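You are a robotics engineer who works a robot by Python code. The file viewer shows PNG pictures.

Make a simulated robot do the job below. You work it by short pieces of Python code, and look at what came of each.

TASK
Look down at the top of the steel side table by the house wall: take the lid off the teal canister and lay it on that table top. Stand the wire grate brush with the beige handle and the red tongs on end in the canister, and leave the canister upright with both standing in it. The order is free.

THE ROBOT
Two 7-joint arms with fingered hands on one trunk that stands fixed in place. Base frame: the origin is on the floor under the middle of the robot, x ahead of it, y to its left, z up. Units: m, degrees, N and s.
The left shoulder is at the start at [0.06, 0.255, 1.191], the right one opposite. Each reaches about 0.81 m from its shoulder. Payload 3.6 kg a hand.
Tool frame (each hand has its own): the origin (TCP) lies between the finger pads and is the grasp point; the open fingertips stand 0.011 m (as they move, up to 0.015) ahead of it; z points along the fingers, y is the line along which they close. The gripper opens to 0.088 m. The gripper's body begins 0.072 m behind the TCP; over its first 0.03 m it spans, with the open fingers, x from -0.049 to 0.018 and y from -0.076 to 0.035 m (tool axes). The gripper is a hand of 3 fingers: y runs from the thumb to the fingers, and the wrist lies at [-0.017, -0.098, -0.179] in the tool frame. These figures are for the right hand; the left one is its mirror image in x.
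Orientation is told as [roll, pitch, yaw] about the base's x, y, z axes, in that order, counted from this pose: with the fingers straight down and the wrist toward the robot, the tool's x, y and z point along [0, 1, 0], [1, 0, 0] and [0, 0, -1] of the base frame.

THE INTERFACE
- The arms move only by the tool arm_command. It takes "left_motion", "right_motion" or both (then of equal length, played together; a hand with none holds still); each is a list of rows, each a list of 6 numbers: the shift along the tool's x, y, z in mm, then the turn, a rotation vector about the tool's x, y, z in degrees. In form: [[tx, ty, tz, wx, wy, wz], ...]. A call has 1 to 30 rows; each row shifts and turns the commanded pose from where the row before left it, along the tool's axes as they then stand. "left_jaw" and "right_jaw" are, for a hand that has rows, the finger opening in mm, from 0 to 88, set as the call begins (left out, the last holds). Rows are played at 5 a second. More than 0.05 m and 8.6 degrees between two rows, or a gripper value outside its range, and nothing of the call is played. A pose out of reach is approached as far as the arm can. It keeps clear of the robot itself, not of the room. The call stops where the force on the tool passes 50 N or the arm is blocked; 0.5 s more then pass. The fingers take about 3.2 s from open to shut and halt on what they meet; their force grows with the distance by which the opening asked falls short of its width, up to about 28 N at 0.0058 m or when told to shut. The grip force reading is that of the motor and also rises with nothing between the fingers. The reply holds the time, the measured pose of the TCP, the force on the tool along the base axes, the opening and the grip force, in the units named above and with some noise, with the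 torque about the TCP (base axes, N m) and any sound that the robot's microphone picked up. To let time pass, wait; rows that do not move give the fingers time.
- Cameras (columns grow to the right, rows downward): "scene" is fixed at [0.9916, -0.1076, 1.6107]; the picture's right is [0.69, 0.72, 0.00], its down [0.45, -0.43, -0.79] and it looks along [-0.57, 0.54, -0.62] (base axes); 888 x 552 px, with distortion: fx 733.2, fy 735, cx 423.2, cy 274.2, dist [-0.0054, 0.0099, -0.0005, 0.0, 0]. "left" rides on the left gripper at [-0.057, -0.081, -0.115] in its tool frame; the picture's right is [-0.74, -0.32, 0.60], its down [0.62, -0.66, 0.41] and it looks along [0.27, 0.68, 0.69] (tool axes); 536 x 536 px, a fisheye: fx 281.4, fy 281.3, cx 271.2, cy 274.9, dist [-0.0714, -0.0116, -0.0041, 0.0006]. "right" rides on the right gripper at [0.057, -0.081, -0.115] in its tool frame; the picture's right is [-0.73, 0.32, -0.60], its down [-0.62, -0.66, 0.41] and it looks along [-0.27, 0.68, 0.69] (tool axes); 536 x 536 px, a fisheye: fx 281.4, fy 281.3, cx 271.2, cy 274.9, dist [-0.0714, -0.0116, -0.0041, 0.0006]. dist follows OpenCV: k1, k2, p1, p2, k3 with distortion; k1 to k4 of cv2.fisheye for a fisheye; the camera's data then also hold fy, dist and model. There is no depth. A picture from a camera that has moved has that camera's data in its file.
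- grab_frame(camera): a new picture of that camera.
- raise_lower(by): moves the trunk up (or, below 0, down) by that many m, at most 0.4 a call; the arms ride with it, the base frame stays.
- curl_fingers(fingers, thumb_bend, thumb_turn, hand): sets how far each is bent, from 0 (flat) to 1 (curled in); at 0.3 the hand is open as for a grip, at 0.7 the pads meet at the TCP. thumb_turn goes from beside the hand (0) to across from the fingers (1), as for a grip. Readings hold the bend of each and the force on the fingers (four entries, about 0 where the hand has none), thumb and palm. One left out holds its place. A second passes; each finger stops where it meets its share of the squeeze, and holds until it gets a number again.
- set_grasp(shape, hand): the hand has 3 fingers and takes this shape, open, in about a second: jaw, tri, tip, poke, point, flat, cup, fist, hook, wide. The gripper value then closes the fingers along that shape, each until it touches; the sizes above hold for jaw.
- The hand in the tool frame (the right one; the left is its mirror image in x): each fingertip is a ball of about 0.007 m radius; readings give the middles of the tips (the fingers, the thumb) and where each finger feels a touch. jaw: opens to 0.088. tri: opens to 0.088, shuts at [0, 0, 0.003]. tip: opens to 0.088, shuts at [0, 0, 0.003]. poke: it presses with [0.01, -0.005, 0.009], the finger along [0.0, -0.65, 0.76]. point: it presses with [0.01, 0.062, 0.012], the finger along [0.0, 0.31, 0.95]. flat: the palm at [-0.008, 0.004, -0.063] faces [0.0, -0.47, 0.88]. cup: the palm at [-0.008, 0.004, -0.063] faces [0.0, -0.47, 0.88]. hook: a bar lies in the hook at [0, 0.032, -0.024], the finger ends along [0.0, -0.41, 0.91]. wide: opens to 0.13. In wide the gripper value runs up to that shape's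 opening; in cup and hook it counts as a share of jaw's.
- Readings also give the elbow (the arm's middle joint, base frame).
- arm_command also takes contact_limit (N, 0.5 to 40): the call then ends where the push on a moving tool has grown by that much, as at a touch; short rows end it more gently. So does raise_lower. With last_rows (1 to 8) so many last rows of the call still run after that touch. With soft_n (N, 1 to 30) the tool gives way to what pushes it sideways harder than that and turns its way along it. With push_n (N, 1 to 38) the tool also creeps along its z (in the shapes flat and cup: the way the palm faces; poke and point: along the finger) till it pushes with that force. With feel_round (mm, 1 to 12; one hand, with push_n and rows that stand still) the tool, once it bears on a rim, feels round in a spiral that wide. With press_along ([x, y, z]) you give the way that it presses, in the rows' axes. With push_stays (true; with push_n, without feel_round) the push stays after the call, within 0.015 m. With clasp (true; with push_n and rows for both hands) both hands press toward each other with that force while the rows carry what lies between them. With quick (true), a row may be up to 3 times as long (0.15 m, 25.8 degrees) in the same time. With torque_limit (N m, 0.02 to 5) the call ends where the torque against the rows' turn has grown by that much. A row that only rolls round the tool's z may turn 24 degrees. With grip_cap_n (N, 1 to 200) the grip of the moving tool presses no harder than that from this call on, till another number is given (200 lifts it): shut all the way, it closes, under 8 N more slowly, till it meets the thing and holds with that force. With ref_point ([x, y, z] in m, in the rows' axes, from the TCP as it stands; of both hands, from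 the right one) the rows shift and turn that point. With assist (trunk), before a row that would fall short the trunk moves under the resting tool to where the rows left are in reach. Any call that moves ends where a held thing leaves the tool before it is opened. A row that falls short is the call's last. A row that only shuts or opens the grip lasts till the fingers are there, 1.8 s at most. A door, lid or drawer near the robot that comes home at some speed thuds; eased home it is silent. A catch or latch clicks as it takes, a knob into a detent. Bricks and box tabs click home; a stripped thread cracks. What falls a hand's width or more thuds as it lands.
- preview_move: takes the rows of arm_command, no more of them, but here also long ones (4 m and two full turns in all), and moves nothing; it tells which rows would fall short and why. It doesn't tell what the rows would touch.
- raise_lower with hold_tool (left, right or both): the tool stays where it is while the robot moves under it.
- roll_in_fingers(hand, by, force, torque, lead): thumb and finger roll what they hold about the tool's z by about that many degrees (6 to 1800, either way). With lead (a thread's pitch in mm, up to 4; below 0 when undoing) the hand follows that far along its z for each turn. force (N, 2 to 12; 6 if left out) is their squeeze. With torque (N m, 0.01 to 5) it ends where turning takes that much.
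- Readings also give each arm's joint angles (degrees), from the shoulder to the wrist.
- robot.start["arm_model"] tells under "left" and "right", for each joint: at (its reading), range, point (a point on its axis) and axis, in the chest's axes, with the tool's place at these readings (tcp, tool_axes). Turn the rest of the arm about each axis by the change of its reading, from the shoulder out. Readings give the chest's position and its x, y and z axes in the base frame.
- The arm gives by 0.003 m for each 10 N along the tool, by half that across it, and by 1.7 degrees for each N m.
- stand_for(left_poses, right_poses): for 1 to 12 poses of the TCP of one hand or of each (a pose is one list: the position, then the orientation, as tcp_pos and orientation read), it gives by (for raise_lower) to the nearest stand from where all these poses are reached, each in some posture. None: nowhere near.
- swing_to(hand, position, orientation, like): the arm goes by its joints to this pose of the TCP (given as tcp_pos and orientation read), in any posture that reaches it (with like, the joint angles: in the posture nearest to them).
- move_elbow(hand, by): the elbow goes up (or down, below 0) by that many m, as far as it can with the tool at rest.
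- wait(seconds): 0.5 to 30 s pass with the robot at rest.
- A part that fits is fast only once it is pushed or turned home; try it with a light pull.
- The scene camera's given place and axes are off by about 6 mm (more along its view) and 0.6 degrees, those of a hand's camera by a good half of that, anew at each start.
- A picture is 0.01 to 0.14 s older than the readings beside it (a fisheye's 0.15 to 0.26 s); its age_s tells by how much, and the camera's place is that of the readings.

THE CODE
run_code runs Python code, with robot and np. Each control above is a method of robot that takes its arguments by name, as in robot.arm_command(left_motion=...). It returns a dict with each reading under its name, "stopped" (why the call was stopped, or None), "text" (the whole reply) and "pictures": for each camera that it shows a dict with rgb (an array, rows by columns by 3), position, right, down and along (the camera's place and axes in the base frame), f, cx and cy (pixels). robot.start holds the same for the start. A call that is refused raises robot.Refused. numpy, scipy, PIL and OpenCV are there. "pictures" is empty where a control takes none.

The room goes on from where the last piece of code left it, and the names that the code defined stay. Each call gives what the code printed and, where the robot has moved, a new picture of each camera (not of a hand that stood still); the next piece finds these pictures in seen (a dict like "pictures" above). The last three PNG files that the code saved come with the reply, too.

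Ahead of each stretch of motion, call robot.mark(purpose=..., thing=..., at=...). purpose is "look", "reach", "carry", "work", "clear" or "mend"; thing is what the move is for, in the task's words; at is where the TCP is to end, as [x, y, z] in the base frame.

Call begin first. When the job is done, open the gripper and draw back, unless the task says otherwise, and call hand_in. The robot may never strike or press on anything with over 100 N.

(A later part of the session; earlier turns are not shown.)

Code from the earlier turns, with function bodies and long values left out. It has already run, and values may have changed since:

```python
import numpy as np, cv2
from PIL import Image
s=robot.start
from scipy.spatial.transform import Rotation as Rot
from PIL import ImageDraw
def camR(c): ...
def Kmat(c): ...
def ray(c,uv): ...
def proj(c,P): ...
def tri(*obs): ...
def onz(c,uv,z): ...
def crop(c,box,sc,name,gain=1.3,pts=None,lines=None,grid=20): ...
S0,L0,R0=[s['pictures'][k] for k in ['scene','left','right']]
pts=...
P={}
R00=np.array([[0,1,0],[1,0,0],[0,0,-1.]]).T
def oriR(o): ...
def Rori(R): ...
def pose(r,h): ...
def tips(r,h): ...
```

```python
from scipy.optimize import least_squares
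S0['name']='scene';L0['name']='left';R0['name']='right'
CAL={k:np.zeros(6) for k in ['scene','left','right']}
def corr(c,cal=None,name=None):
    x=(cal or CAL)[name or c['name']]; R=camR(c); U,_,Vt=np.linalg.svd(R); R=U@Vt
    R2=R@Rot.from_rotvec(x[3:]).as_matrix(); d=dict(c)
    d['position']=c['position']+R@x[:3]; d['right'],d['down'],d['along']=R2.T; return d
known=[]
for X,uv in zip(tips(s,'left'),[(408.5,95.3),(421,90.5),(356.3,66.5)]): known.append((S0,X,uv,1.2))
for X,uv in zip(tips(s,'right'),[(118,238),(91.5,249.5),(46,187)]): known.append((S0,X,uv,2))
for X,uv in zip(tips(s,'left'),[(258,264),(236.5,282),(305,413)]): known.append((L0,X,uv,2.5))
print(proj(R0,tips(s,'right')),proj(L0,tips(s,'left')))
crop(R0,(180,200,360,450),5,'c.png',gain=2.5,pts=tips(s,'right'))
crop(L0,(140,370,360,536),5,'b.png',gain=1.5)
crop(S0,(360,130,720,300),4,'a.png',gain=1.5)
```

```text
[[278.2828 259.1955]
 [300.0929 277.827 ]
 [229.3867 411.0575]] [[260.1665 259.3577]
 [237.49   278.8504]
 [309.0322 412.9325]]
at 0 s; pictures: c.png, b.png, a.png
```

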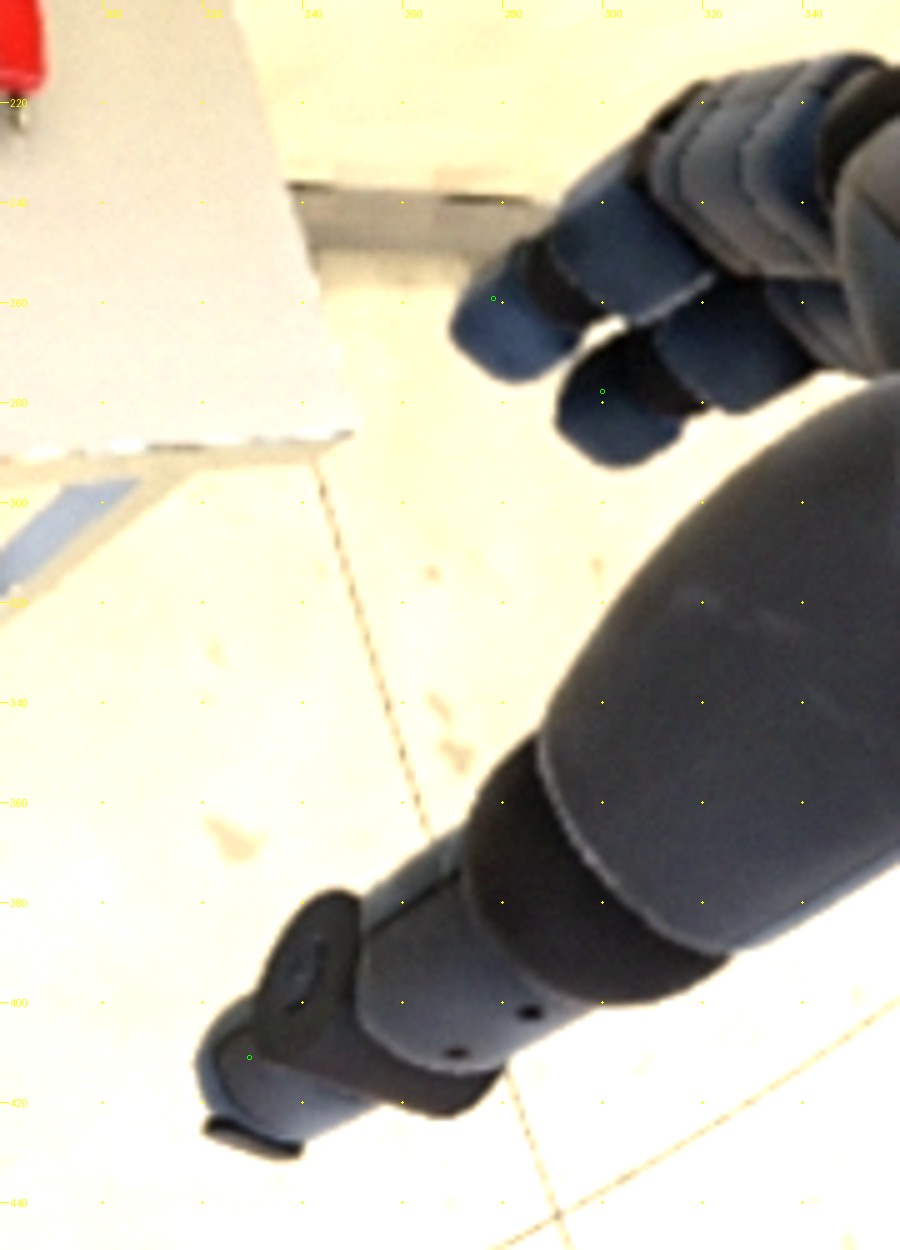

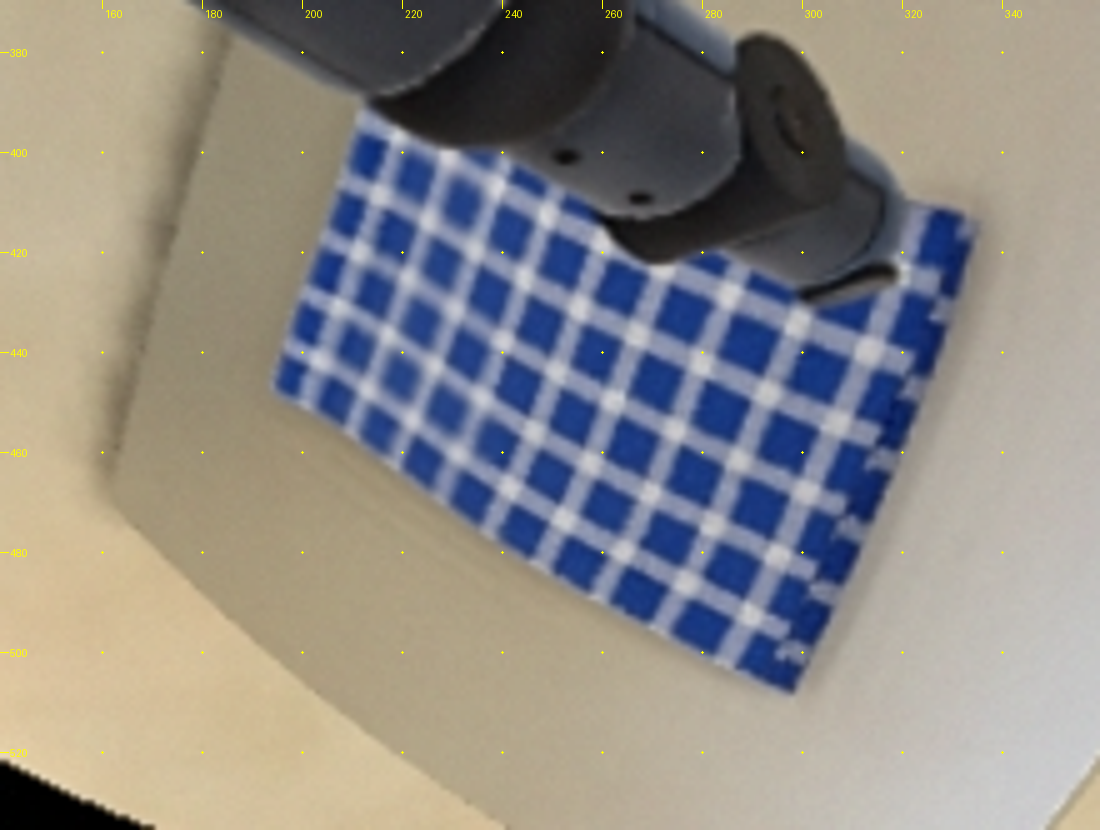

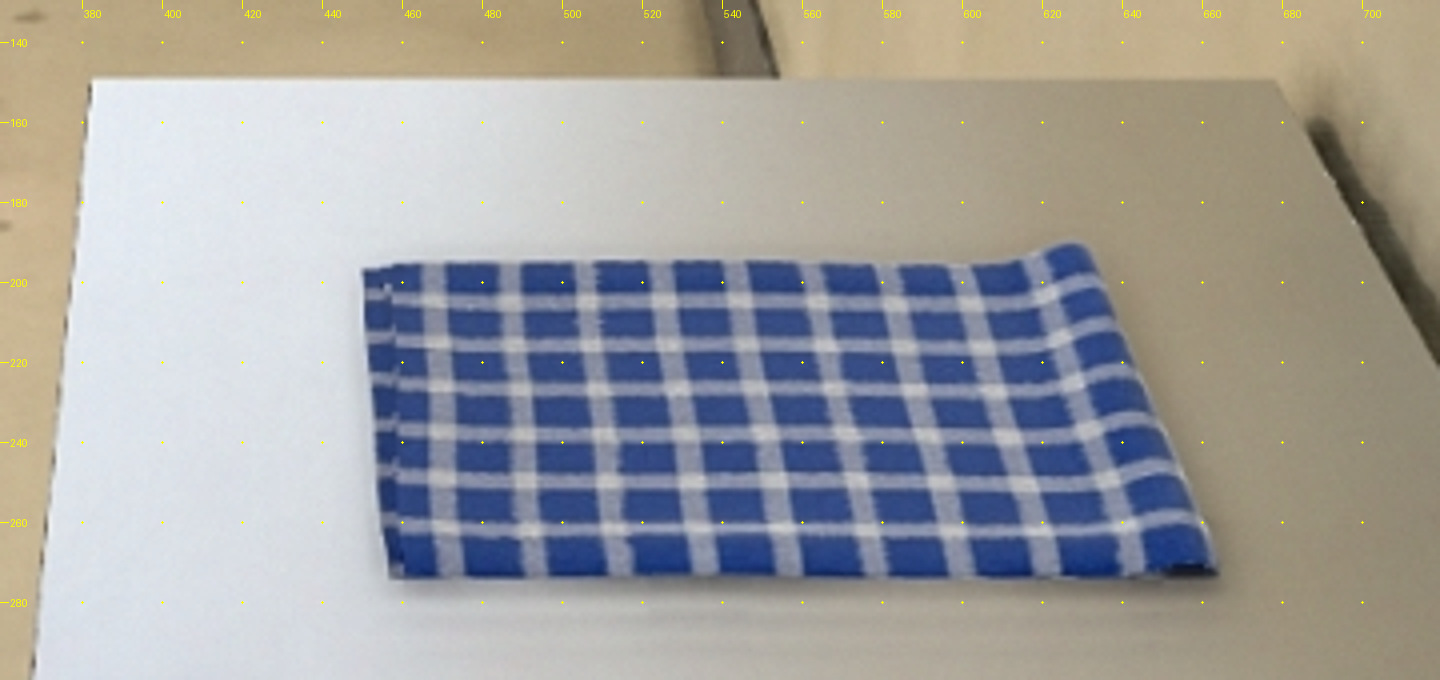

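```python
known=known[:6]
for X,uv in zip(tips(s,'left'),[(259,262),(237,281),(307.5,413)]): known.append((L0,X,uv,3))
for X,uv in zip(tips(s,'right'),[(280,261.5),(301.5,280.3),(232,413.5)]): known.append((R0,X,uv,3))
pts.pop('clothC');pts['clothA']=[(S0,(457,273.7)),(L0,(335,413.3))];pts['clothB']=[(S0,(450.3,196.8)),(L0,(298.3,508))]
for i,(a,b) in enumerate([((468,205),(289.5,492)),((469.5,226),(300.7,468)),((470.5,249.5),(313.3,439.7)),((506.5,205),(264.5,480)),((545,205),(241.5,467.5))]):
    pts[f'cl{i}']=[(S0,a),(L0,b)]
pts['corner2']=[(S0,(678,149.5)),(L0,(161.5,468))]
front=[(S0,(382.3,149.5)),(S0,(367.7,298)),(S0,(343,548)),(L0,(426.5,116.5)),(L0,(439,220)),(L0,(435,300)),(L0,(419.5,384)),(R0,(250.3,286)),(R0,(100,296)),(R0,(20,300))]
def BA(pts,known,front):
    keys=list(pts)
    x0=np.r_[np.concatenate([CAL[k] for k in CAL]),np.concatenate([tri(*[(corr(c),uv) for c,uv in pts[k]])[0] for k in keys]),0.89,np.radians(46),0.52]
    def res(x):
        cal={k:x[6*i:6*i+6] for i,k in enumerate(CAL)}; cache={}
        def C(c):
            if id(c) not in cache: cache[id(c)]=corr(c,cal)
            return cache[id(c)]
        r=[cal['scene']/np.array([.004,.004,.007,.007,.007,.007])]
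        for k in ['left','right']: r.append(cal[k]/np.array([.002,.002,.003,.004,.004,.004]))
        for i,k in enumerate(keys):
            X=x[18+3*i:21+3*i]
            for c,uv in pts[k]: r.append((proj(C(c),X)[0]-uv)/(1.5 if k in('bheadend','corner2','botcap') else 0.6))
            if k.startswith('corner'): r.append([(X[2]-x[-3])/0.0005])
        for c,X,uv,sg in known: r.append((proj(C(c),X)[0]-uv)/sg)
        for c,uv in front:
            X=onz(C(c),uv,x[-3]); r.append([(X[0]*np.cos(x[-2])+X[1]*np.sin(x[-2])-x[-1])/0.0012])
        return np.concatenate(r)
    o=least_squares(res,x0,loss='soft_l1',x_scale=0.01)
    for i,k in enumerate(CAL): CAL[k]=o.x[6*i:6*i+6]; print(k,CAL[k][:3]*1000,np.degrees(CAL[k][3:]))
    sd=np.sqrt(np.diag(np.linalg.inv(o.jac.T@o.jac)))
    for i,k in enumerate(keys): P[k]=o.x[18+3*i:21+3*i]; print(k,P[k],sd[18+3*i:21+3*i],tri(*[(corr(c),uv) for c,uv in pts[k]])[1])
    print('table',o.x[-3],np.degrees(o.x[-2]),o.x[-1],sd[-3:],o.cost)
    return o
o=BA(pts,known,front)
```

```text
scene [-0.3412  0.3606 -4.3738] [0.2728 0.6055 0.4984]
left [ 0.853  -1.6653 -3.319 ] [-0.1283  0.0343 -0.0737]
right [-0.535  -1.8998 -2.6344] [ 0.2033 -0.189   0.1521]
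knob [0.5803 0.3707 1.0573] [0.0013 0.0014 0.0015] [array([0.1, 0.2]), array([ 0.1, -0.1]), array([-0.1, -0.1])]
bhole [0.7933 0.3785 0.9372] [0.0019 0.0021 0.0024] [array([-0.2,  0. ]), array([-0.3, -0. ]), array([0. , 0.2])]
bheadend [0.6111 0.1953 0.9256] [0.0023 0.0021 0.0033] [array([-0.1, -0.6]), array([0.3, 0.6]), array([ 0.7, -0.4])]
tpivot [0.5916 0.5882 0.9267] [0.0017 0.0023 0.0024] [array([0.2, 0.2]), array([-0.2, -0.5]), array([-0.3,  0.4])]
ttip1 [0.4312 0.3787 0.9118] [0.0016 0.0015 0.0022] [array([0. , 0.4]), array([ 0.2, -0.2]), array([-0.3, -0.1])]
ttip2 [0.3832 0.4263 0.9112] [0.0016 0.0016 0.0024] [array([ 0.1, -0. ]), array([ 0.1, -0. ])]
tsil2 [0.4254 0.4621 0.9135] [0.0016 0.0017 0.0023] [array([-0.2,  0.1]), array([-0.1,  0. ])]
tsil1 [0.4669 0.4217 0.9136] [0.0023 0.0018 0.0046] [array([0.2, 0.1]), array([ 0. , -0.2])]
tgrip1 [0.4953 0.4577 0.9173] [0.0025 0.002  0.0048] [array([0., 0.]), array([ 0., -0.])]
corner [ 0.8359 -0.0791  0.8949] [0.0042 0.003  0.0035] [array([0.1, 0.1]), array([ 0. , -0.1])]
clothA [0.3774 0.5699 0.8997] [0.0018 0.0022 0.0027] [array([ 0.2, -0.1]), array([ 0.2, -0. ])]
clothB [0.2091 0.729  0.8973] [0.0031 0.004  0.0041] [array([-0.2,  0.1]), array([-0.2,  0. ])]
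botcap [0.9447 0.521  1.1595] [0.0125 0.0062 0.0065] [array([-0.5, -0.3]), array([-0.3,  0.5])]
cl0 [0.2554 0.7275 0.9019] [0.0027 0.0037 0.0038] [array([ 0.3, -0.2]), array([ 0.3, -0. ])]
cl1 [0.3019 0.6809 0.9012] [0.0023 0.0031 0.0033] [array([ 0.2, -0.1]), array([ 0.2, -0. ])]
cl2 [0.3491 0.6317 0.9005] [0.002  0.0026 0.003 ] [array([-0.,  0.]), array([-0.,  0.])]
cl3 [0.3016 0.7788 0.8995] [0.0026 0.0039 0.0036] [array([-0.1,  0.1]), array([-0.1,  0. ])]
cl4 [0.349  0.8301 0.8982] [0.0024 0.0041 0.0035] [array([-0.,  0.]), array([-0., -0.])]
corner2 [0.4082 1.1907 0.8949] [0.0048 0.0094 0.0035] [array([-0.4,  0.6]), array([-0.4, -0. ])]
table 0.8948421108655825 45.28599085061813 0.5318095561952725 [0.0035 0.0028 0.0015] 9.170716164959648
at 0 s; pictures: none, as the robot has not moved
```

```python
ZT=0.895; ang=np.radians(45.3); U=np.array([np.cos(ang),np.sin(ang),0]); V=np.array([-np.sin(ang),np.cos(ang),0]); Z=np.array([0,0,1.])
TB=np.array([U,V,Z]).T
def uvz(X): return np.array(X)@TB
def xyz(u,v,z): return TB@np.array([u,v,z])
for k in P: print(k,uvz(P[k]))
S,L,Rr=corr(S0),corr(L0),corr(R0)
def circ(c,r,z,n=60):
    t=np.linspace(0,2*np.pi,n); return np.c_[c[0]+r*np.cos(t),c[1]+r*np.sin(t),np.full(n,z)]
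kc=P['knob']
ls=[circ(kc,0.053,ZT+.002),circ(kc,0.055,1.034),circ(kc,0.055,1.019),circ(kc,0.0108,kc[2])]
crop(S,(400,285,540,460),7,'a.png',gain=1.8,lines=ls)
crop(L,(300,195,410,305),9,'b.png',gain=1.8,lines=ls)
crop(Rr,(10,160,100,270),9,'c.png',gain=1.8,lines=ls)
```

```text
knob [ 0.6716 -0.1517  1.0573]
bhole [ 0.827  -0.2976  0.9372]
bheadend [ 0.5687 -0.297   0.9256]
tpivot [ 0.8342 -0.0068  0.9267]
ttip1 [ 0.5725 -0.0402  0.9118]
ttip2 [0.5725 0.0274 0.9112]
tsil2 [0.6276 0.0227 0.9135]
tsil1 [ 0.6281 -0.0352  0.9136]
tgrip1 [ 0.6737 -0.0301  0.9173]
corner [ 0.5317 -0.6497  0.8949]
clothA [0.6705 0.1326 0.8997]
clothB [0.6652 0.3641 0.8973]
clothC [0.9756 0.3491 0.9184]
botcap [ 1.0348 -0.3051  1.1595]
cl0 [0.6967 0.3302 0.9019]
cl1 [0.6963 0.2643 0.9012]
cl2 [0.6946 0.1962 0.9005]
cl3 [0.7657 0.3335 0.8995]
cl4 [0.8355 0.3358 0.8982]
corner2 [1.1335 0.5474 0.8949]
at 0 s; pictures: a.png, b.png, c.png
```

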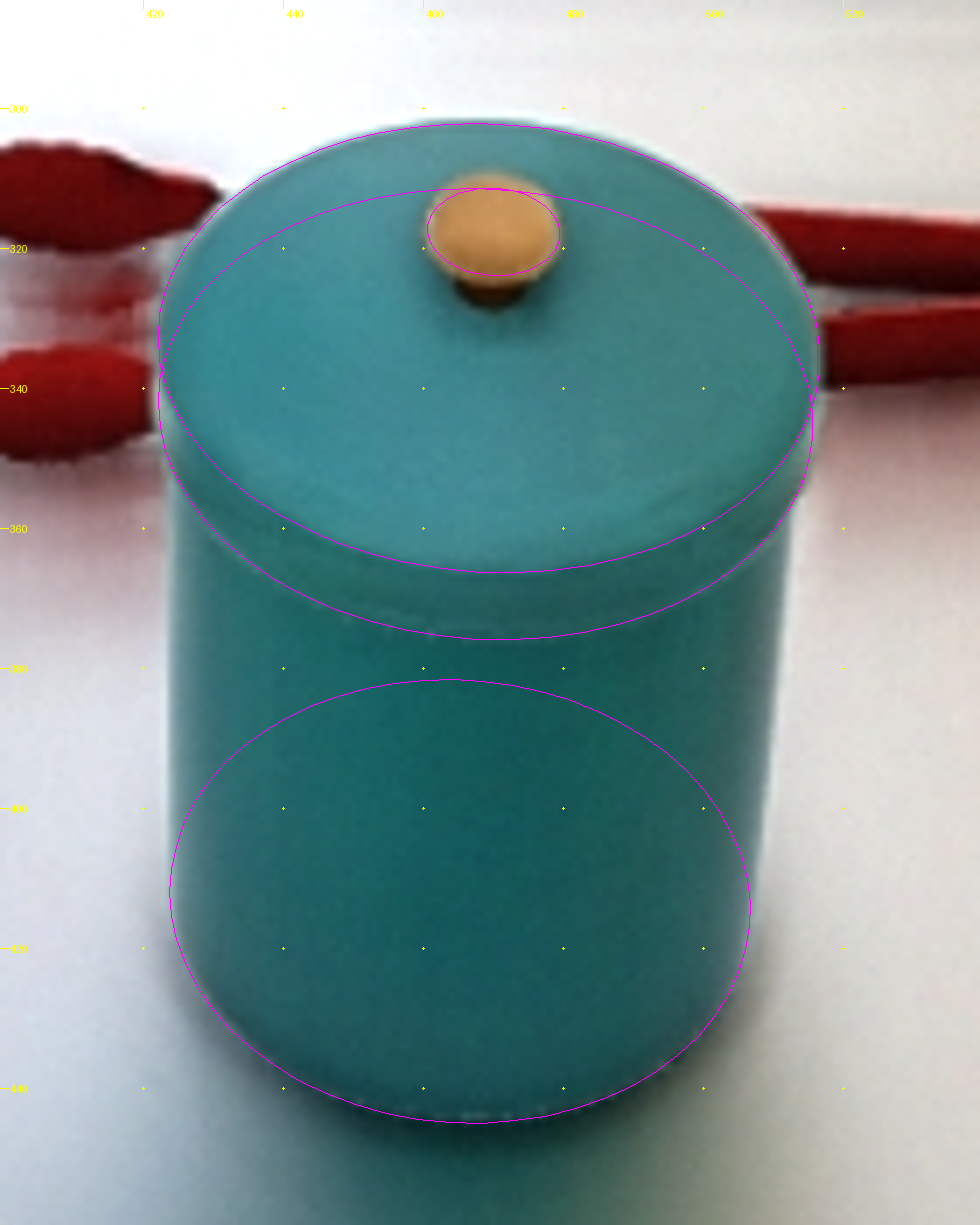

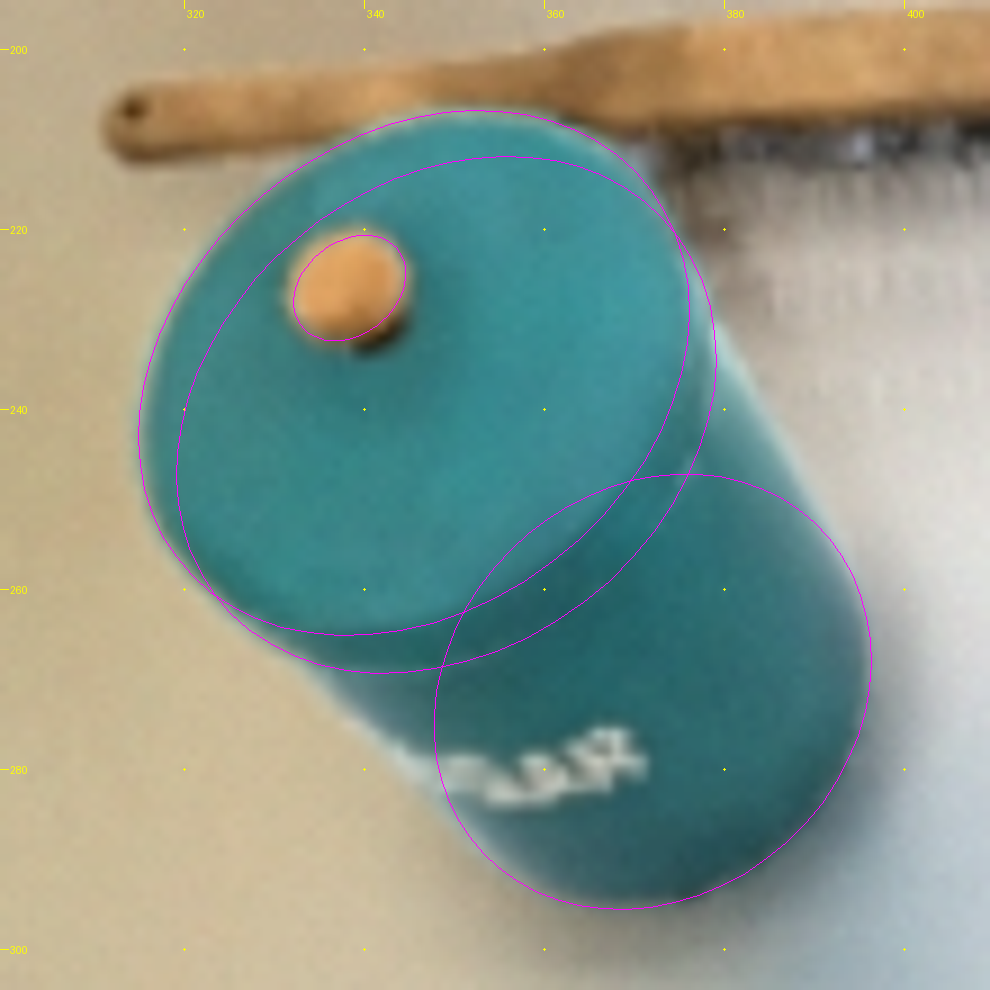

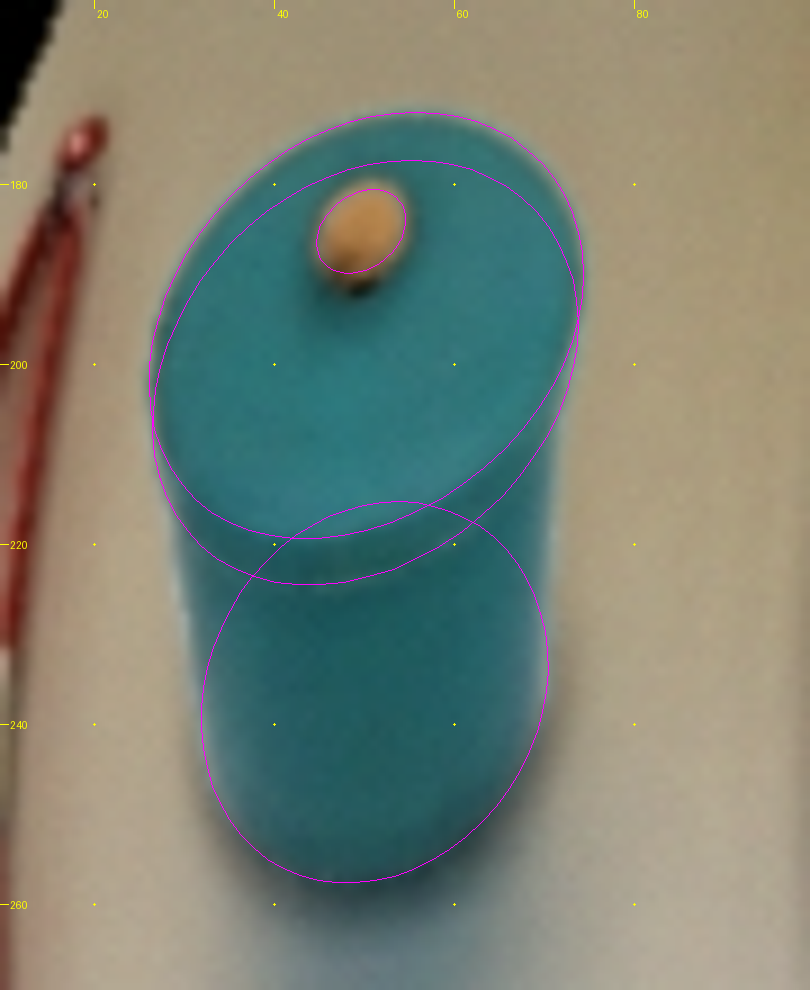

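```python
def rv(ax,deg): return Rot.from_rotvec(np.array(ax)/np.linalg.norm(ax)*np.radians(deg)).as_matrix()
RB=np.array([U,-V,-Z]).T
print(Rori(RB))
def pl(p,R): return [float(a) for a in list(p)+list(Rori(R))]
def sf(*ps,hand='left'):
    try:
        r=robot.stand_for(**{hand+'_poses':[pl(p,R) for p,R in ps]}); return r.get('by',r)
    except Exception as e: return str(e)
print(robot.stand_for(left_poses=[pl(kc,RB)]))
for u in [0.70,0.73,0.76,0.79,0.82]:
    print('brush',u,[sf((xyz(u,-0.297,0.927),rv(V,t)@RB)) for t in [-30,-15,0,15,30]])
for u in [0.73,0.76,0.79]:
    print('tongs',u,[sf((xyz(u,-0.007,0.913),rv(V,t)@RB)) for t in [-30,-15,0,15,30]])
print('lid',sf((xyz(0.81,-0.15,0.935),RB)))
print('ins',sf((xyz(0.67,-0.15,1.1),rv(V,-90)@RB),(xyz(0.67,-0.15,1.27),rv(V,-90)@RB)))
for u in [0.62,0.70,0.76]:
    print('R brush',u,[sf((xyz(u,-0.297,0.927),rv(V,t)@RB),hand='right') for t in [-60,-45,-30,-15,0]])
print('R can',sf((xyz(0.67,-0.15,0.97),rv(Z,30)@rv(V,-80)@RB),hand='right'))
crop(S0,(0,0,200,200),5,'a.png',gain=2.5)
```

```text
[  0.    0.  -44.7]
{'stopped': None, 'text': 'by: -0.1', 'by': -0.1, 'pictures': {}}
brush 0.7 [-0.2, -0.3, -0.3, -0.3, None]
brush 0.73 [-0.2, -0.3, -0.3, None, None]
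brush 0.76 [-0.3, -0.3, None, None, None]
brush 0.79 [-0.3, -0.3, None, None, None]
brush 0.82 [-0.3, None, None, None, None]
tongs 0.73 [0.0, -0.1, -0.2, -0.2, -0.3]
tongs 0.76 [0.0, -0.1, -0.2, -0.2, None]
tongs 0.79 [-0.1, -0.2, -0.2, None, None]
lid None
ins 0.0
R brush 0.62 [-0.3, None, None, None, None]
R brush 0.7 [None, None, None, None, None]
R brush 0.76 [None, None, None, None, None]
R can None
at 0 s; pictures: scene, a.png
```

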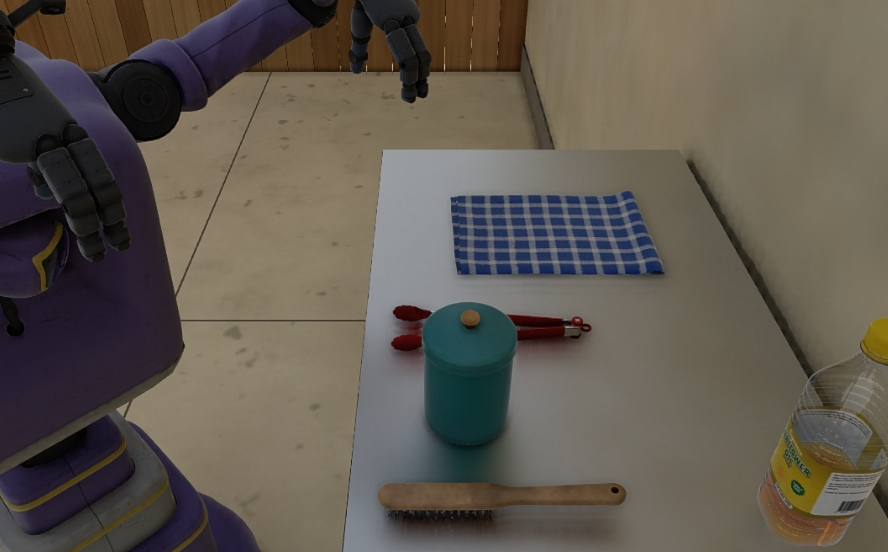

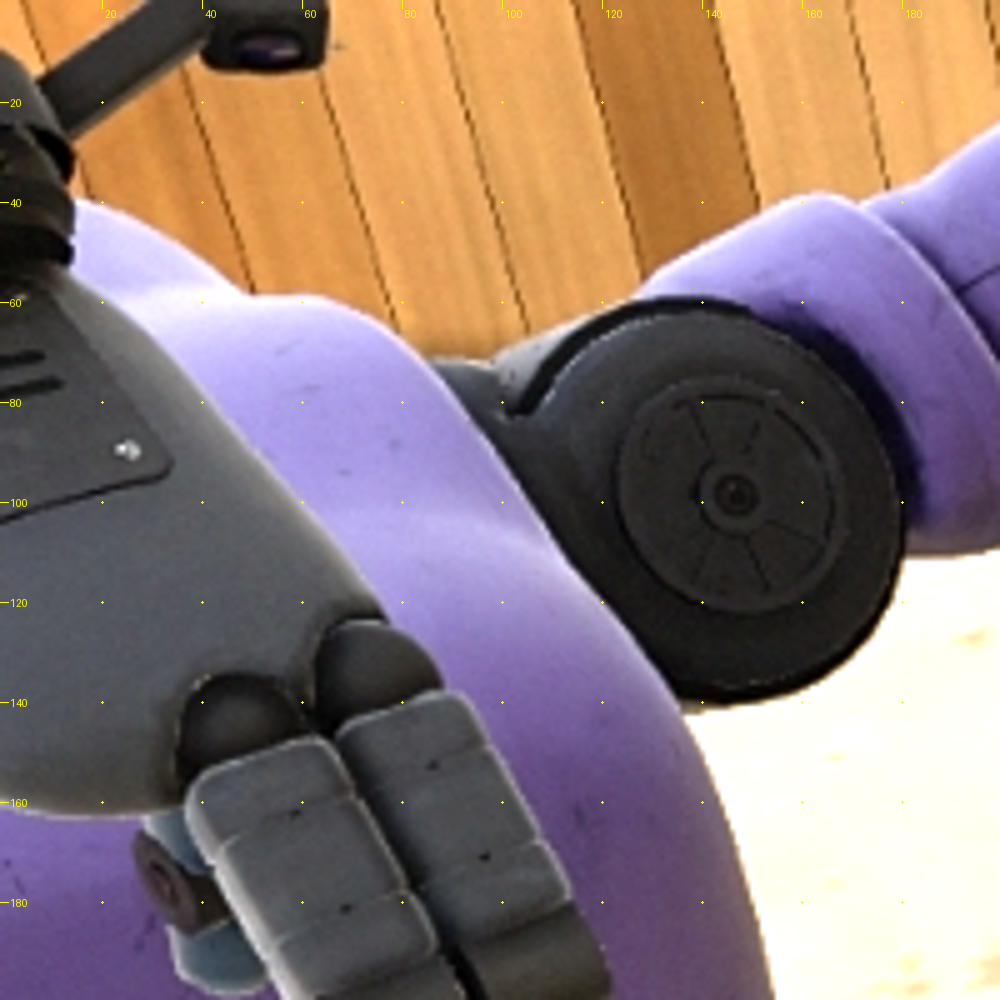

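```python
AM=s['arm_model']['left']
q_at=np.array(AM['at']);QR=np.array(AM['range']);JP=np.array(AM['point']);JA=np.array(AM['axis']);JA/=np.linalg.norm(JA,axis=1)[:,None]
def chest(r): return np.array(r['chest position']),np.array(r['chest axes']).T
def rod(a,t):
    K=np.array([[0,-a[2],a[1]],[a[2],0,-a[0]],[-a[1],a[0],0]]);return np.eye(3)+np.sin(t)*K+(1-np.cos(t))*K@K
def fk(q,ch):
    R=ch[1].copy();t=ch[0].copy();J=[];A=[]
    for i in range(7):
        J.append(R@JP[i]+t);A.append(R@JA[i])
        Ri=rod(JA[i],np.radians(q[i]-q_at[i])); t=t+R@(JP[i]-Ri@JP[i]); R=R@Ri
    return R@np.array(AM['tcp'])+t,R@np.array(AM['tool_axes']).T,np.array(J),np.array(A)
CH=chest(s)
p,R,J,A=fk(s['left_joint angles'],CH);print(p,Rori(R),J)
def ik(p,R,q0,ch,n=100,lim=True):
    q=np.array(q0,float)
    for it in range(n):
        p1,R1,J,A=fk(q,ch)
        e=np.r_[p-p1,0.3*Rot.from_matrix(R@R1.T).as_rotvec()]
        if np.linalg.norm(e)<2e-4: break
        Jm=np.vstack([np.cross(A,p1-J).T,0.3*A.T])
        dq=np.degrees(Jm.T@np.linalg.solve(Jm@Jm.T+1e-4*np.eye(6),e)); dq*=min(1,15/np.abs(dq).max())
        q=q+dq
        if lim:q=np.clip(q,QR[:,0],QR[:,1])
    return q,np.linalg.norm(e),J
q0=np.array(s['left_joint angles'])
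for nm,(p,R) in dict(knob=(kc,RB),tong=(xyz(0.76,-0.007,0.913),RB),brush=(xyz(0.73,-0.297,0.927),RB),ins=(xyz(0.67,-0.15,1.1),rv(V,-90)@RB),lid=(xyz(0.81,-0.15,0.935),RB)).items():
    q,e,J=ik(p,R,q0,CH);print(nm,q.round(0),round(e,4),J[3],J[5],np.linalg.norm(J[5]-J[1]))
def row(p0,R0,p1,R1): return [float(a) for a in np.r_[R0.T@(p1-p0)*1000,np.degrees(Rot.from_matrix(R0.T@R1).as_rotvec())]]
p0,Rs=pose(s,'left')
print(robot.preview_move(left_motion=[row(p0,Rs,kc,RB)])['text'])
print(robot.preview_move(left_motion=[row(p0,Rs,kc,R00)])['text'])
print(robot.preview_move(left_motion=[row(p0,Rs,xyz(0.76,-0.007,0.913),RB)])['text'])
print(robot.preview_move(left_motion=[row(p0,Rs,xyz(0.73,-0.297,0.927),RB)])['text'])
```

```text
[0.3611 0.4406 1.2621] [ 0.048  -0.1173  0.0168] [[0.059  0.1875 1.1917]
 [0.059  0.2555 1.1917]
 [0.052  0.3474 1.2078]
 [0.0569 0.5601 1.2654]
 [0.1271 0.5445 1.3301]
 [0.2629 0.4571 1.4409]
 [0.2961 0.4572 1.397 ]]
knob [-51. 127.  44.  77. 138. -48. -43.] 0.0002 [0.2402 0.4932 1.2859] [0.5224 0.4514 1.2363] 0.5051108727057552
tong [ 50.  51. -14.  52.  79. -83. -65.] 0.0001 [0.2208 0.493  1.0667] [0.4817 0.6159 1.0919] 0.5644131897005317
brush [-66. 147.  47.  25. 164. -51. -65.] 0.1798 [0.3248 0.4081 1.2568] [0.6106 0.4489 1.2353] 0.5862279192005325
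ins [-45. 132.  24. 123. -11. -73.  44.] 0.0001 [0.2437 0.481  1.3069] [0.3824 0.3124 1.1167] 0.3368548384785129
lid [-66. 146.  51.  13. 164. -68. -80.] 0.2275 [0.3155 0.4237 1.2557] [0.573  0.5502 1.2945] 0.601406220176588
every row is in reach
left fingertips at the last pose, as now bent (base frame): [[0.608, 0.326, 1.056], [0.622, 0.34, 1.056], [0.543, 0.405, 1.058]]
every row is in reach
left fingertips at the last pose, as now bent (base frame): [[0.63, 0.359, 1.056], [0.63, 0.379, 1.056], [0.528, 0.369, 1.057]]
every row is in reach
left fingertips at the last pose, as now bent (base frame): [[0.568, 0.49, 0.911], [0.582, 0.505, 0.911], [0.503, 0.569, 0.913]]
left hand would fall short: row 1 (row 1: joint 1, 2 at its end (1 is at the shoulder); short by 0.08 m and 7.0 degrees; the last pose is in reach with the trunk moved by -0.1 m; with assist the robot looks for a place from which the rows are in reach)
left fingertips at the last pose, as now bent (base frame): [[0.753, 0.265, 0.926], [0.767, 0.279, 0.926], [0.687, 0.344, 0.928]]
at 0 s; pictures: scene
```

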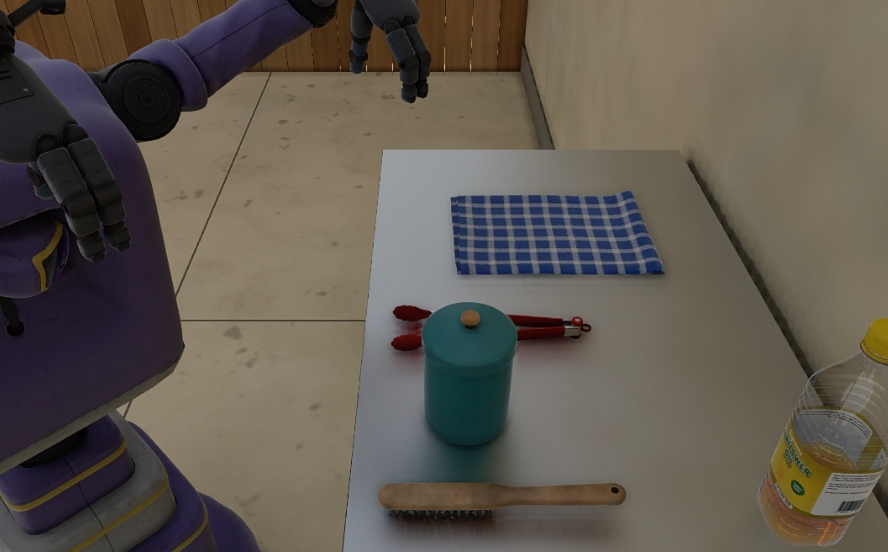

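```python
import time
t0=time.time()
for u in [0.64,0.66,0.68,0.70,0.72,0.74,0.76,0.78,0.80,0.82,0.84,0.86,0.88]:
    t=robot.preview_move(left_motion=[row(p0,Rs,xyz(u,-0.297,0.927),RB)])['text'].split('\n')[0]
    w=xyz(u,-0.297,0.927)+RB@np.array([0.017,-0.098,-0.179])
    print(u,w,t[t.find('degrees;'):][:110] if 'degrees;' in t else t)
print(time.time()-t0)
```

```text
0.64 [0.6036 0.327  1.106 ] degrees; another posture of the arm reaches the last pose; with assist the robot looks for a place from which 
0.66 [0.6176 0.3412 1.106 ] degrees; another posture of the arm reaches the last pose; with assist the robot looks for a place from which 
0.68 [0.6317 0.3555 1.106 ] degrees; another posture of the arm reaches the last pose; with assist the robot looks for a place from which 
0.7 [0.6458 0.3697 1.106 ] degrees; another posture of the arm reaches the last pose; with assist the robot looks for a place from which 
0.72 [0.6599 0.3839 1.106 ] degrees; the last pose is in reach with the trunk moved by -0.05 m; with assist the robot looks for a place fr
0.74 [0.6739 0.3981 1.106 ] degrees; the last pose is in reach with the trunk moved by -0.1 m; with assist the robot looks for a place fro
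0.76 [0.688  0.4123 1.106 ] degrees; the last pose is in reach with the trunk moved by -0.15 m; with assist the robot looks for a place fr
0.78 [0.7021 0.4265 1.106 ] degrees; the last pose is in reach with the trunk moved by -0.2 m; with assist the robot looks for a place fro
0.8 [0.7161 0.4407 1.106 ] degrees; no clear posture reaches the last pose from here; with assist the robot looks for a place from which 
0.82 [0.7302 0.455  1.106 ] degrees; no clear posture reaches the last pose from here; with assist the robot looks for a place from which 
0.84 [0.7443 0.4692 1.106 ] degrees; no clear posture reaches the last pose from here; with assist the robot looks for a place from which 
0.86 [0.7583 0.4834 1.106 ] degrees; no clear posture reaches the last pose from here; with assist the robot looks for a place from which 
0.88 [0.7724 0.4976 1.106 ] degrees; no clear posture reaches the last pose from here; with assist the robot looks for a place from which 
6.542060136795044
at 0 s; pictures: scene
```

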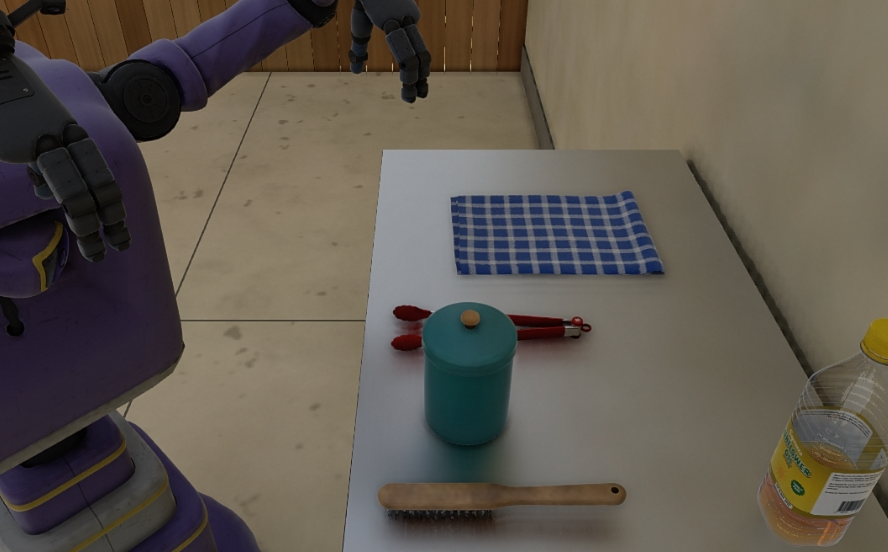

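```python
def chest_est(by):
    c=CH[0]+np.array([-0.38*by,0,by]); return c,rv([0,1,0],-by*60)@CH[1]
def swivel(J):
    a=J[5]-J[1];a/=np.linalg.norm(a);e=J[3]-J[1];e-=a*(e@a);up=Z-a*(Z@a);up/=np.linalg.norm(up);lf=np.cross(up,a)
    return np.degrees(np.arctan2(e@up,e@lf))
def ik_sw(p,R,sw,q0,ch):
    def f(q):
        p1,R1,J,A=fk(q,ch); return np.r_[p-p1,0.3*Rot.from_matrix(R@R1.T).as_rotvec(),(swivel(J)-sw)*5e-4]
    o=least_squares(f,np.clip(q0,QR[:,0]+.1,QR[:,1]-.1),bounds=(QR[:,0],QR[:,1])); return o.x,np.linalg.norm(o.fun),fk(o.x,ch)[2]
ch=chest_est(-0.18)
for sw in [0,30,60,80]:
    q=np.array([100,40,-60,50,90,-80,-30.]); print('swivel',sw)
    for nm,p,R,c in [('above',kc+[0,0,0.22],RB,CH),('knob',kc,RB,ch),('lid',xyz(0.81,-0.15,0.935),RB,ch),('brush',xyz(0.755,-0.297,0.929),RB,ch),('mid',xyz(0.72,-0.25,1.15),rv(V,-45)@RB,ch),('ins hi',xyz(0.67,-0.15,1.26),rv(V,-90)@RB,ch),('ins',xyz(0.67,-0.15,1.09),rv(V,-90)@RB,ch),('mid',xyz(0.65,-0.05,1.1),rv(V,-45)@RB,ch),('tong',xyz(0.76,-0.007,0.913),RB,ch)]:
        q,e,J=ik_sw(p,R,sw,q,c);print('  ',nm,q.round(0),round(e,4),J[3].round(3),J[5].round(3),np.linalg.norm(J[5]-J[1]).round(3))
```

```text
swivel 0
   above [ 132.   44. -104.   50.  125.  -85.  -35.] 0.0 [0.262 0.45  1.33 ] [0.522 0.451 1.456] 0.569
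   knob [ 153.   60. -114.   80.  125.  -76.  -25.] 0.0 [0.26  0.512 1.129] [0.522 0.451 1.236] 0.497
   lid [122.  50. -98.  40. 124. -78. -55.] 0.0 [0.344 0.475 1.063] [0.619 0.551 1.114] 0.583
   brush [118.  33. -93.  38. 118. -71. -42.] 0.0 [0.399 0.402 1.06 ] [0.684 0.408 1.108] 0.587
   mid [146.  46. -98.  80.  83. -68. -24.] 0.0 [0.314 0.458 1.157] [0.534 0.323 1.288] 0.499
   ins hi [ 169.   62. -109.  114.   51.  -66.  -23.] 0.0 [0.217 0.517 1.156] [0.383 0.312 1.277] 0.375
   ins [ 143.   75. -107.  136.   22.  -70.   -6.] 0.0 [0.22  0.549 1.067] [0.383 0.312 1.107] 0.28
   mid [ 170.   83. -108.  120.   87.  -80.  -23.] 0.0115 [0.165 0.561 1.065] [0.344 0.413 1.238] 0.353
   tong [ 149.   79. -126.   75.  125.  -74.  -53.] 0.0 [0.201 0.557 1.053] [0.482 0.616 1.092] 0.513
swivel 30
   above [ 145.   37. -141.   50.  154.  -76.  -45.] 0.0 [0.246 0.429 1.374] [0.522 0.451 1.456] 0.569
   knob [ 170.   51. -145.   80.  144.  -66.  -35.] 0.0046 [0.242 0.489 1.184] [0.524 0.451 1.236] 0.498
   lid [ 135.   45. -136.   40.  154.  -71.  -63.] 0.0 [0.343 0.463 1.101] [0.619 0.551 1.114] 0.583
   brush [ 128.   30. -127.   38.  149.  -64.  -50.] 0.0 [0.396 0.392 1.095] [0.684 0.408 1.108] 0.587
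   mid [ 168.   37. -136.   80.  106.  -49.  -26.] 0.0 [0.271 0.428 1.227] [0.534 0.323 1.288] 0.499
   ins hi [ 170.   61. -111.  114.   51.  -65.  -22.] 0.0144 [0.215 0.515 1.161] [0.384 0.31  1.276] 0.375
   ins [ 170.   68. -138.  136.   21.  -66.    5.] 0.0093 [0.206 0.539 1.117] [0.384 0.311 1.106] 0.28
   mid [ 170.   82. -108.  119.   87.  -80.  -22.] 0.0263 [0.167 0.561 1.067] [0.346 0.411 1.238] 0.354
   tong [ 163.   74. -147.   74.  133.  -70.  -57.] 0.0106 [0.202 0.552 1.077] [0.484 0.617 1.092] 0.515
swivel 60
   above [ 147.   35. -147.   49.  160.  -76.  -47.] 0.012 [0.246 0.42  1.381] [0.524 0.451 1.457] 0.57
   knob [ 170.   50. -147.   79.  146.  -66.  -37.] 0.0189 [0.245 0.483 1.189] [0.529 0.451 1.237] 0.502
   lid [ 138.   43. -147.   40.  164.  -70.  -67.] 0.0103 [0.346 0.455 1.111] [0.619 0.55  1.114] 0.583
   brush [ 132.   27. -142.   38.  164.  -62.  -54.] 0.008 [0.396 0.381 1.109] [0.684 0.408 1.108] 0.586
   mid [ 170.   34. -142.   79.  112.  -45.  -28.] 0.0125 [0.268 0.416 1.238] [0.537 0.322 1.289] 0.501
   ins hi [ 170.   60. -111.  114.   51.  -66.  -21.] 0.0292 [0.216 0.514 1.162] [0.385 0.308 1.276] 0.375
   ins [ 170.   67. -138.  136.   21.  -66.    6.] 0.024 [0.208 0.536 1.122] [0.385 0.308 1.105] 0.281
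   mid [ 170.   82. -109.  119.   86.  -80.  -22.] 0.0412 [0.168 0.56  1.069] [0.347 0.41  1.238] 0.354
   tong [ 162.   74. -147.   73.  134.  -70.  -58.] 0.0254 [0.206 0.55  1.079] [0.487 0.618 1.092] 0.518
swivel 80
   above [ 146.   34. -147.   49.  160.  -76.  -48.] 0.022 [0.248 0.419 1.381] [0.525 0.451 1.457] 0.571
   knob [ 170.   50. -147.   79.  146.  -66.  -37.] 0.0286 [0.245 0.483 1.189] [0.529 0.45  1.237] 0.502
   lid [ 137.   42. -147.   40.  164.  -70.  -67.] 0.0203 [0.346 0.454 1.111] [0.62  0.55  1.114] 0.584
   brush [ 132.   27. -142.   39.  164.  -61.  -54.] 0.018 [0.395 0.381 1.11 ] [0.684 0.407 1.108] 0.586
   mid [ 170.   33. -143.   78.  114.  -45.  -29.] 0.0221 [0.269 0.412 1.24 ] [0.54  0.321 1.289] 0.504
   ins hi [ 170.   60. -112.  114.   51.  -66.  -21.] 0.0391 [0.217 0.513 1.163] [0.386 0.307 1.276] 0.376
   ins [ 170.   67. -139.  136.   20.  -67.    7.] 0.0337 [0.21  0.534 1.125] [0.387 0.306 1.104] 0.281
   mid [ 170.   81. -109.  119.   86.  -80.  -22.] 0.0511 [0.168 0.56  1.07 ] [0.349 0.408 1.238] 0.354
   tong [ 161.   73. -147.   72.  135.  -70.  -58.] 0.0352 [0.209 0.549 1.081] [0.49  0.618 1.092] 0.52
at 0 s; pictures: none, as the robot has not moved
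```

```python
qa,e,J=ik_sw(kc+[0,0,0.225],RB,-5,np.array([132,44,-104,50,125,-85,-35.]),CH);print(qa,e)
for t in np.linspace(0,1,11):
    p,R,J,A=fk(q0+(qa-q0)*t,CH);print(p,Rori(R),J[3])
```

```text
[129.528   43.2275 -98.1161  48.6764 120.8461 -87.2156 -33.9668] 4.809232527641574e-14
[0.3611 0.4406 1.2621] [ 0.048  -0.1173  0.0168] [0.0569 0.5601 1.2654]
[0.3736 0.4617 1.245 ] [-8.0275  0.441  -2.6585] [0.0655 0.5659 1.2341]
[0.3928 0.4709 1.2256] [-15.0542   0.1916  -6.9882] [0.0838 0.5675 1.2077]
[0.4179 0.4683 1.2078] [-20.5095  -0.7716 -12.443 ] [0.11   0.5647 1.1888]
[0.4468 0.4555 1.1945] [-23.99    -2.1334 -18.54  ] [0.1412 0.5577 1.1796]
[0.4768 0.4355 1.1878] [-25.2589  -3.4579 -24.8564] [0.1744 0.5467 1.181 ]
[0.5054 0.4123 1.1885] [-24.255   -4.3112 -30.9875] [0.2063 0.5321 1.1934]
[0.5311 0.3904 1.1971] [-21.0623  -4.3766 -36.4974] [0.2339 0.5144 1.2158]
[0.5529 0.3742 1.2144] [-15.8474  -3.5435 -40.9128] [0.2545 0.4941 1.2468]
[0.5698 0.367  1.242 ] [ -8.7832  -1.9537 -43.7716] [0.266  0.4719 1.284 ]
[0.5803 0.3707 1.2823] [ -0.   -0.  -44.7] [0.2671 0.4482 1.325 ]
at 0 s; pictures: none, as the robot has not moved
```

```python
def show(r):
    print('stop',r['stopped'],'t',r['time_s'],'p',r['left_tcp_pos'],'uv',uvz(r['left_tcp_pos']),'o',r['left_orientation'],'\n F',r['left_force'],'M',r['left_moment'],'gap',r['left_finger_gap'],'gf',r['left_gripper_force'],r['left_finger forces'],'\n q',r['left_joint angles'],'el',r['left_elbow'],'chest',r['chest position'])
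    ex=[l for l in r['text'].split('\n') if not l.startswith(('left_','right_','time_s','trunk','chest'))]
    if ex: print(' ',ex)
robot.mark(purpose='reach',thing='lid of the teal canister',at=[float(a) for a in kc])
r=robot.swing_to(hand='left',position=[float(kc[0]),float(kc[1]),1.29],orientation=[0,0,-44.7],like=[float(a) for a in qa]);show(r)
if r['stopped'] is None and abs(r['left_tcp_pos'][2]-1.29)<0.01:
    r=robot.raise_lower(by=-0.18);show(r);print(r['text'])
```

```text
stop None t 5.4 p [0.5793, 0.3711, 1.2887] uv [ 0.6713 -0.1507  1.2887] o [0.0, 0.0, -44.8] 
 F [-0.5, 0.2, -0.5] M [0.0, 0.01, 0.02] gap 0.0877 gf 0.0 [0.1, 0.0, 0.1, 0.0, 0.0, 0.0] 
 q [128.3, 43.2, -91.8, 48.4, 116.5, -90.2, -32.6] el [0.2703, 0.4458, 1.3239] chest [0.0444, 0.0014, 1.1923]
stop None t 8.8 p [0.5799, 0.371, 1.1098] uv [ 0.6716 -0.1512  1.1098] o [-0.2, -0.1, -44.7] 
 F [-0.3, -0.7, 0.8] M [-0.01, 0.03, 0.01] gap 0.0877 gf 0.0 [0.0, 0.1, 0.0, 0.1, 0.0, 0.0] 
 q [113.0, 47.0, -36.8, 71.5, 88.0, -111.5, -16.7] el [0.3491, 0.4684, 1.0567] chest [0.1103, 0.0018, 1.011]
time_s: 8.8
left_tcp_pos: [0.5799, 0.371, 1.1098]
left_orientation: [-0.2, -0.1, -44.7]
left_force: [-0.3, -0.7, 0.8]
left_moment: [-0.01, 0.03, 0.01]
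left_finger_gap: 0.0877
left_gripper_force: 0.0
left_shape: jaw
left_bend: [0.3, 0.3, 0.97]
left_finger forces: [0.0, 0.1, 0.0, 0.1, 0.0, 0.0]
left_fingertips: [[-0.0099, 0.0513, 0.0036], [0.0109, 0.0513, 0.0032], [-0.0007, -0.0519, 0.0006]]
left_joint angles: [113.0, 47.0, -36.8, 71.5, 88.0, -111.5, -16.7]
left_elbow: [0.3491, 0.4684, 1.0567]
right_tcp_pos: [0.4745, 0.0292, 1.1284]
right_orientation: [-0.1, 0.3, 0.0]
right_force: [-0.9, 0.3, 0.3]
right_moment: [0.0, 0.01, 0.0]
right_finger_gap: 0.0877
right_gripper_force: 0.1
right_shape: jaw
right_bend: [0.3, 0.3, 0.97]
right_finger forces: [0.0, 0.0, 0.1, 0.1, 0.1, 0.0]
right_fingertips: [[0.0099, 0.0513, 0.0033], [-0.0102, 0.0515, 0.0031], [0.0001, -0.0515, 0.001]]
right_joint angles: [142.5, 5.8, -72.1, 88.6, -91.0, 108.0, -97.6]
right_elbow: [0.3717, -0.2626, 1.2021]
trunk travel left (down, up): [-0.155, 0.602]
chest position: [0.1103, 0.0018, 1.011]
chest axes: [[0.9601, -0.0003, -0.2796], [0.0, 1.0, -0.0012], [0.2796, 0.0011, 0.9601]]
at 9 s; pictures: scene, right, left
```

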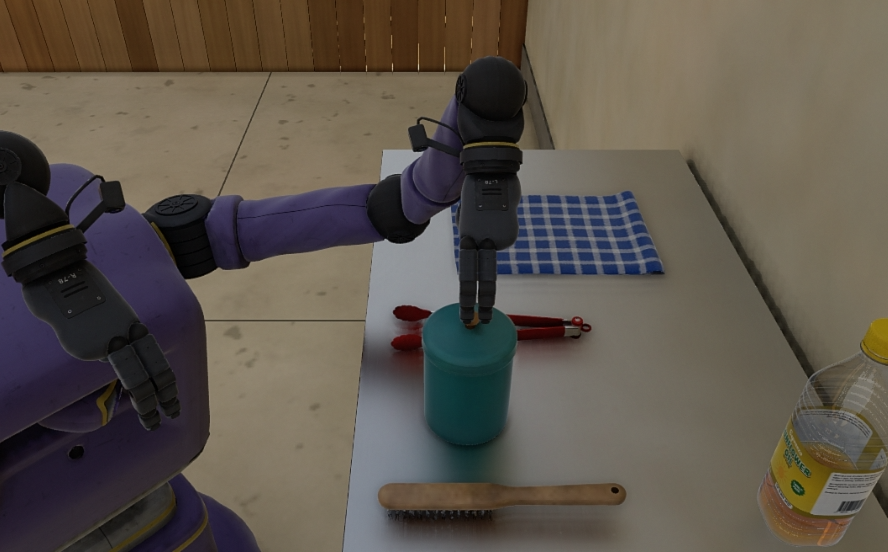

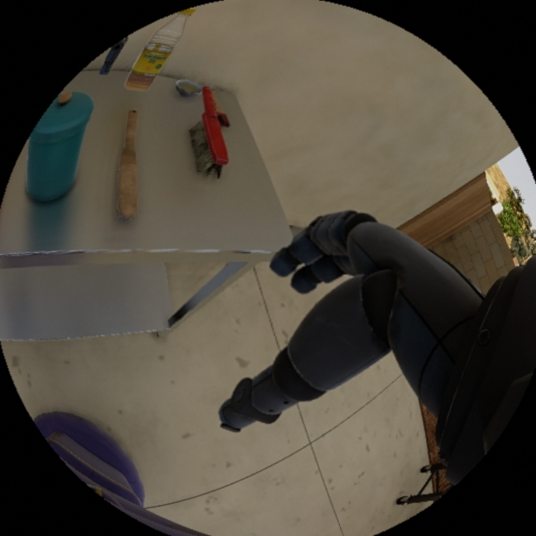

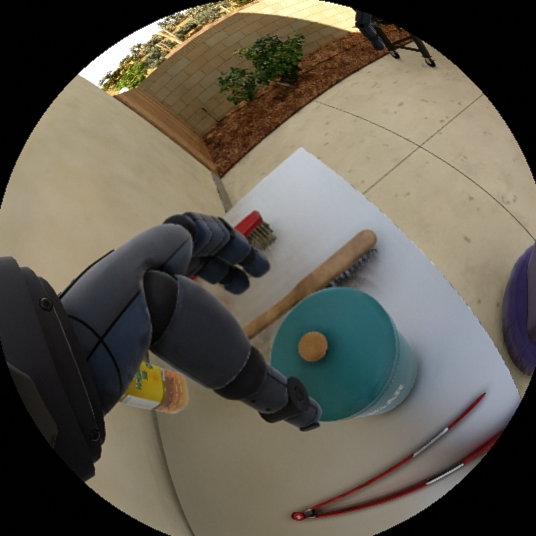

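```python
def grab():
    out=[]
    for k in ['scene','left','right']:
        c=seen.get(k)
        if c is not None: c=dict(c);c['name']=k
        out.append(c)
    return out
S1,L1,R1=grab(); r1=r
ls=[circ(kc,0.053,ZT+.002),circ(kc,0.055,1.034),circ(kc,0.055,1.019),circ(kc,0.0108,kc[2])]
PP=np.array([P[k] for k in P])
crop(corr(L1),(230,130,530,530),4,'a.png',gain=1.5,lines=ls,pts=PP)
crop(corr(S1),(360,40,560,380),4,'b.png',gain=2,pts=tips(r,'left'))
crop(corr(R1),(10,20,300,290),4,'c.png',gain=1.8,lines=ls,pts=np.r_[PP,tips(r,'left')])
```

```text
at 9 s; pictures: a.png, b.png, c.png
```

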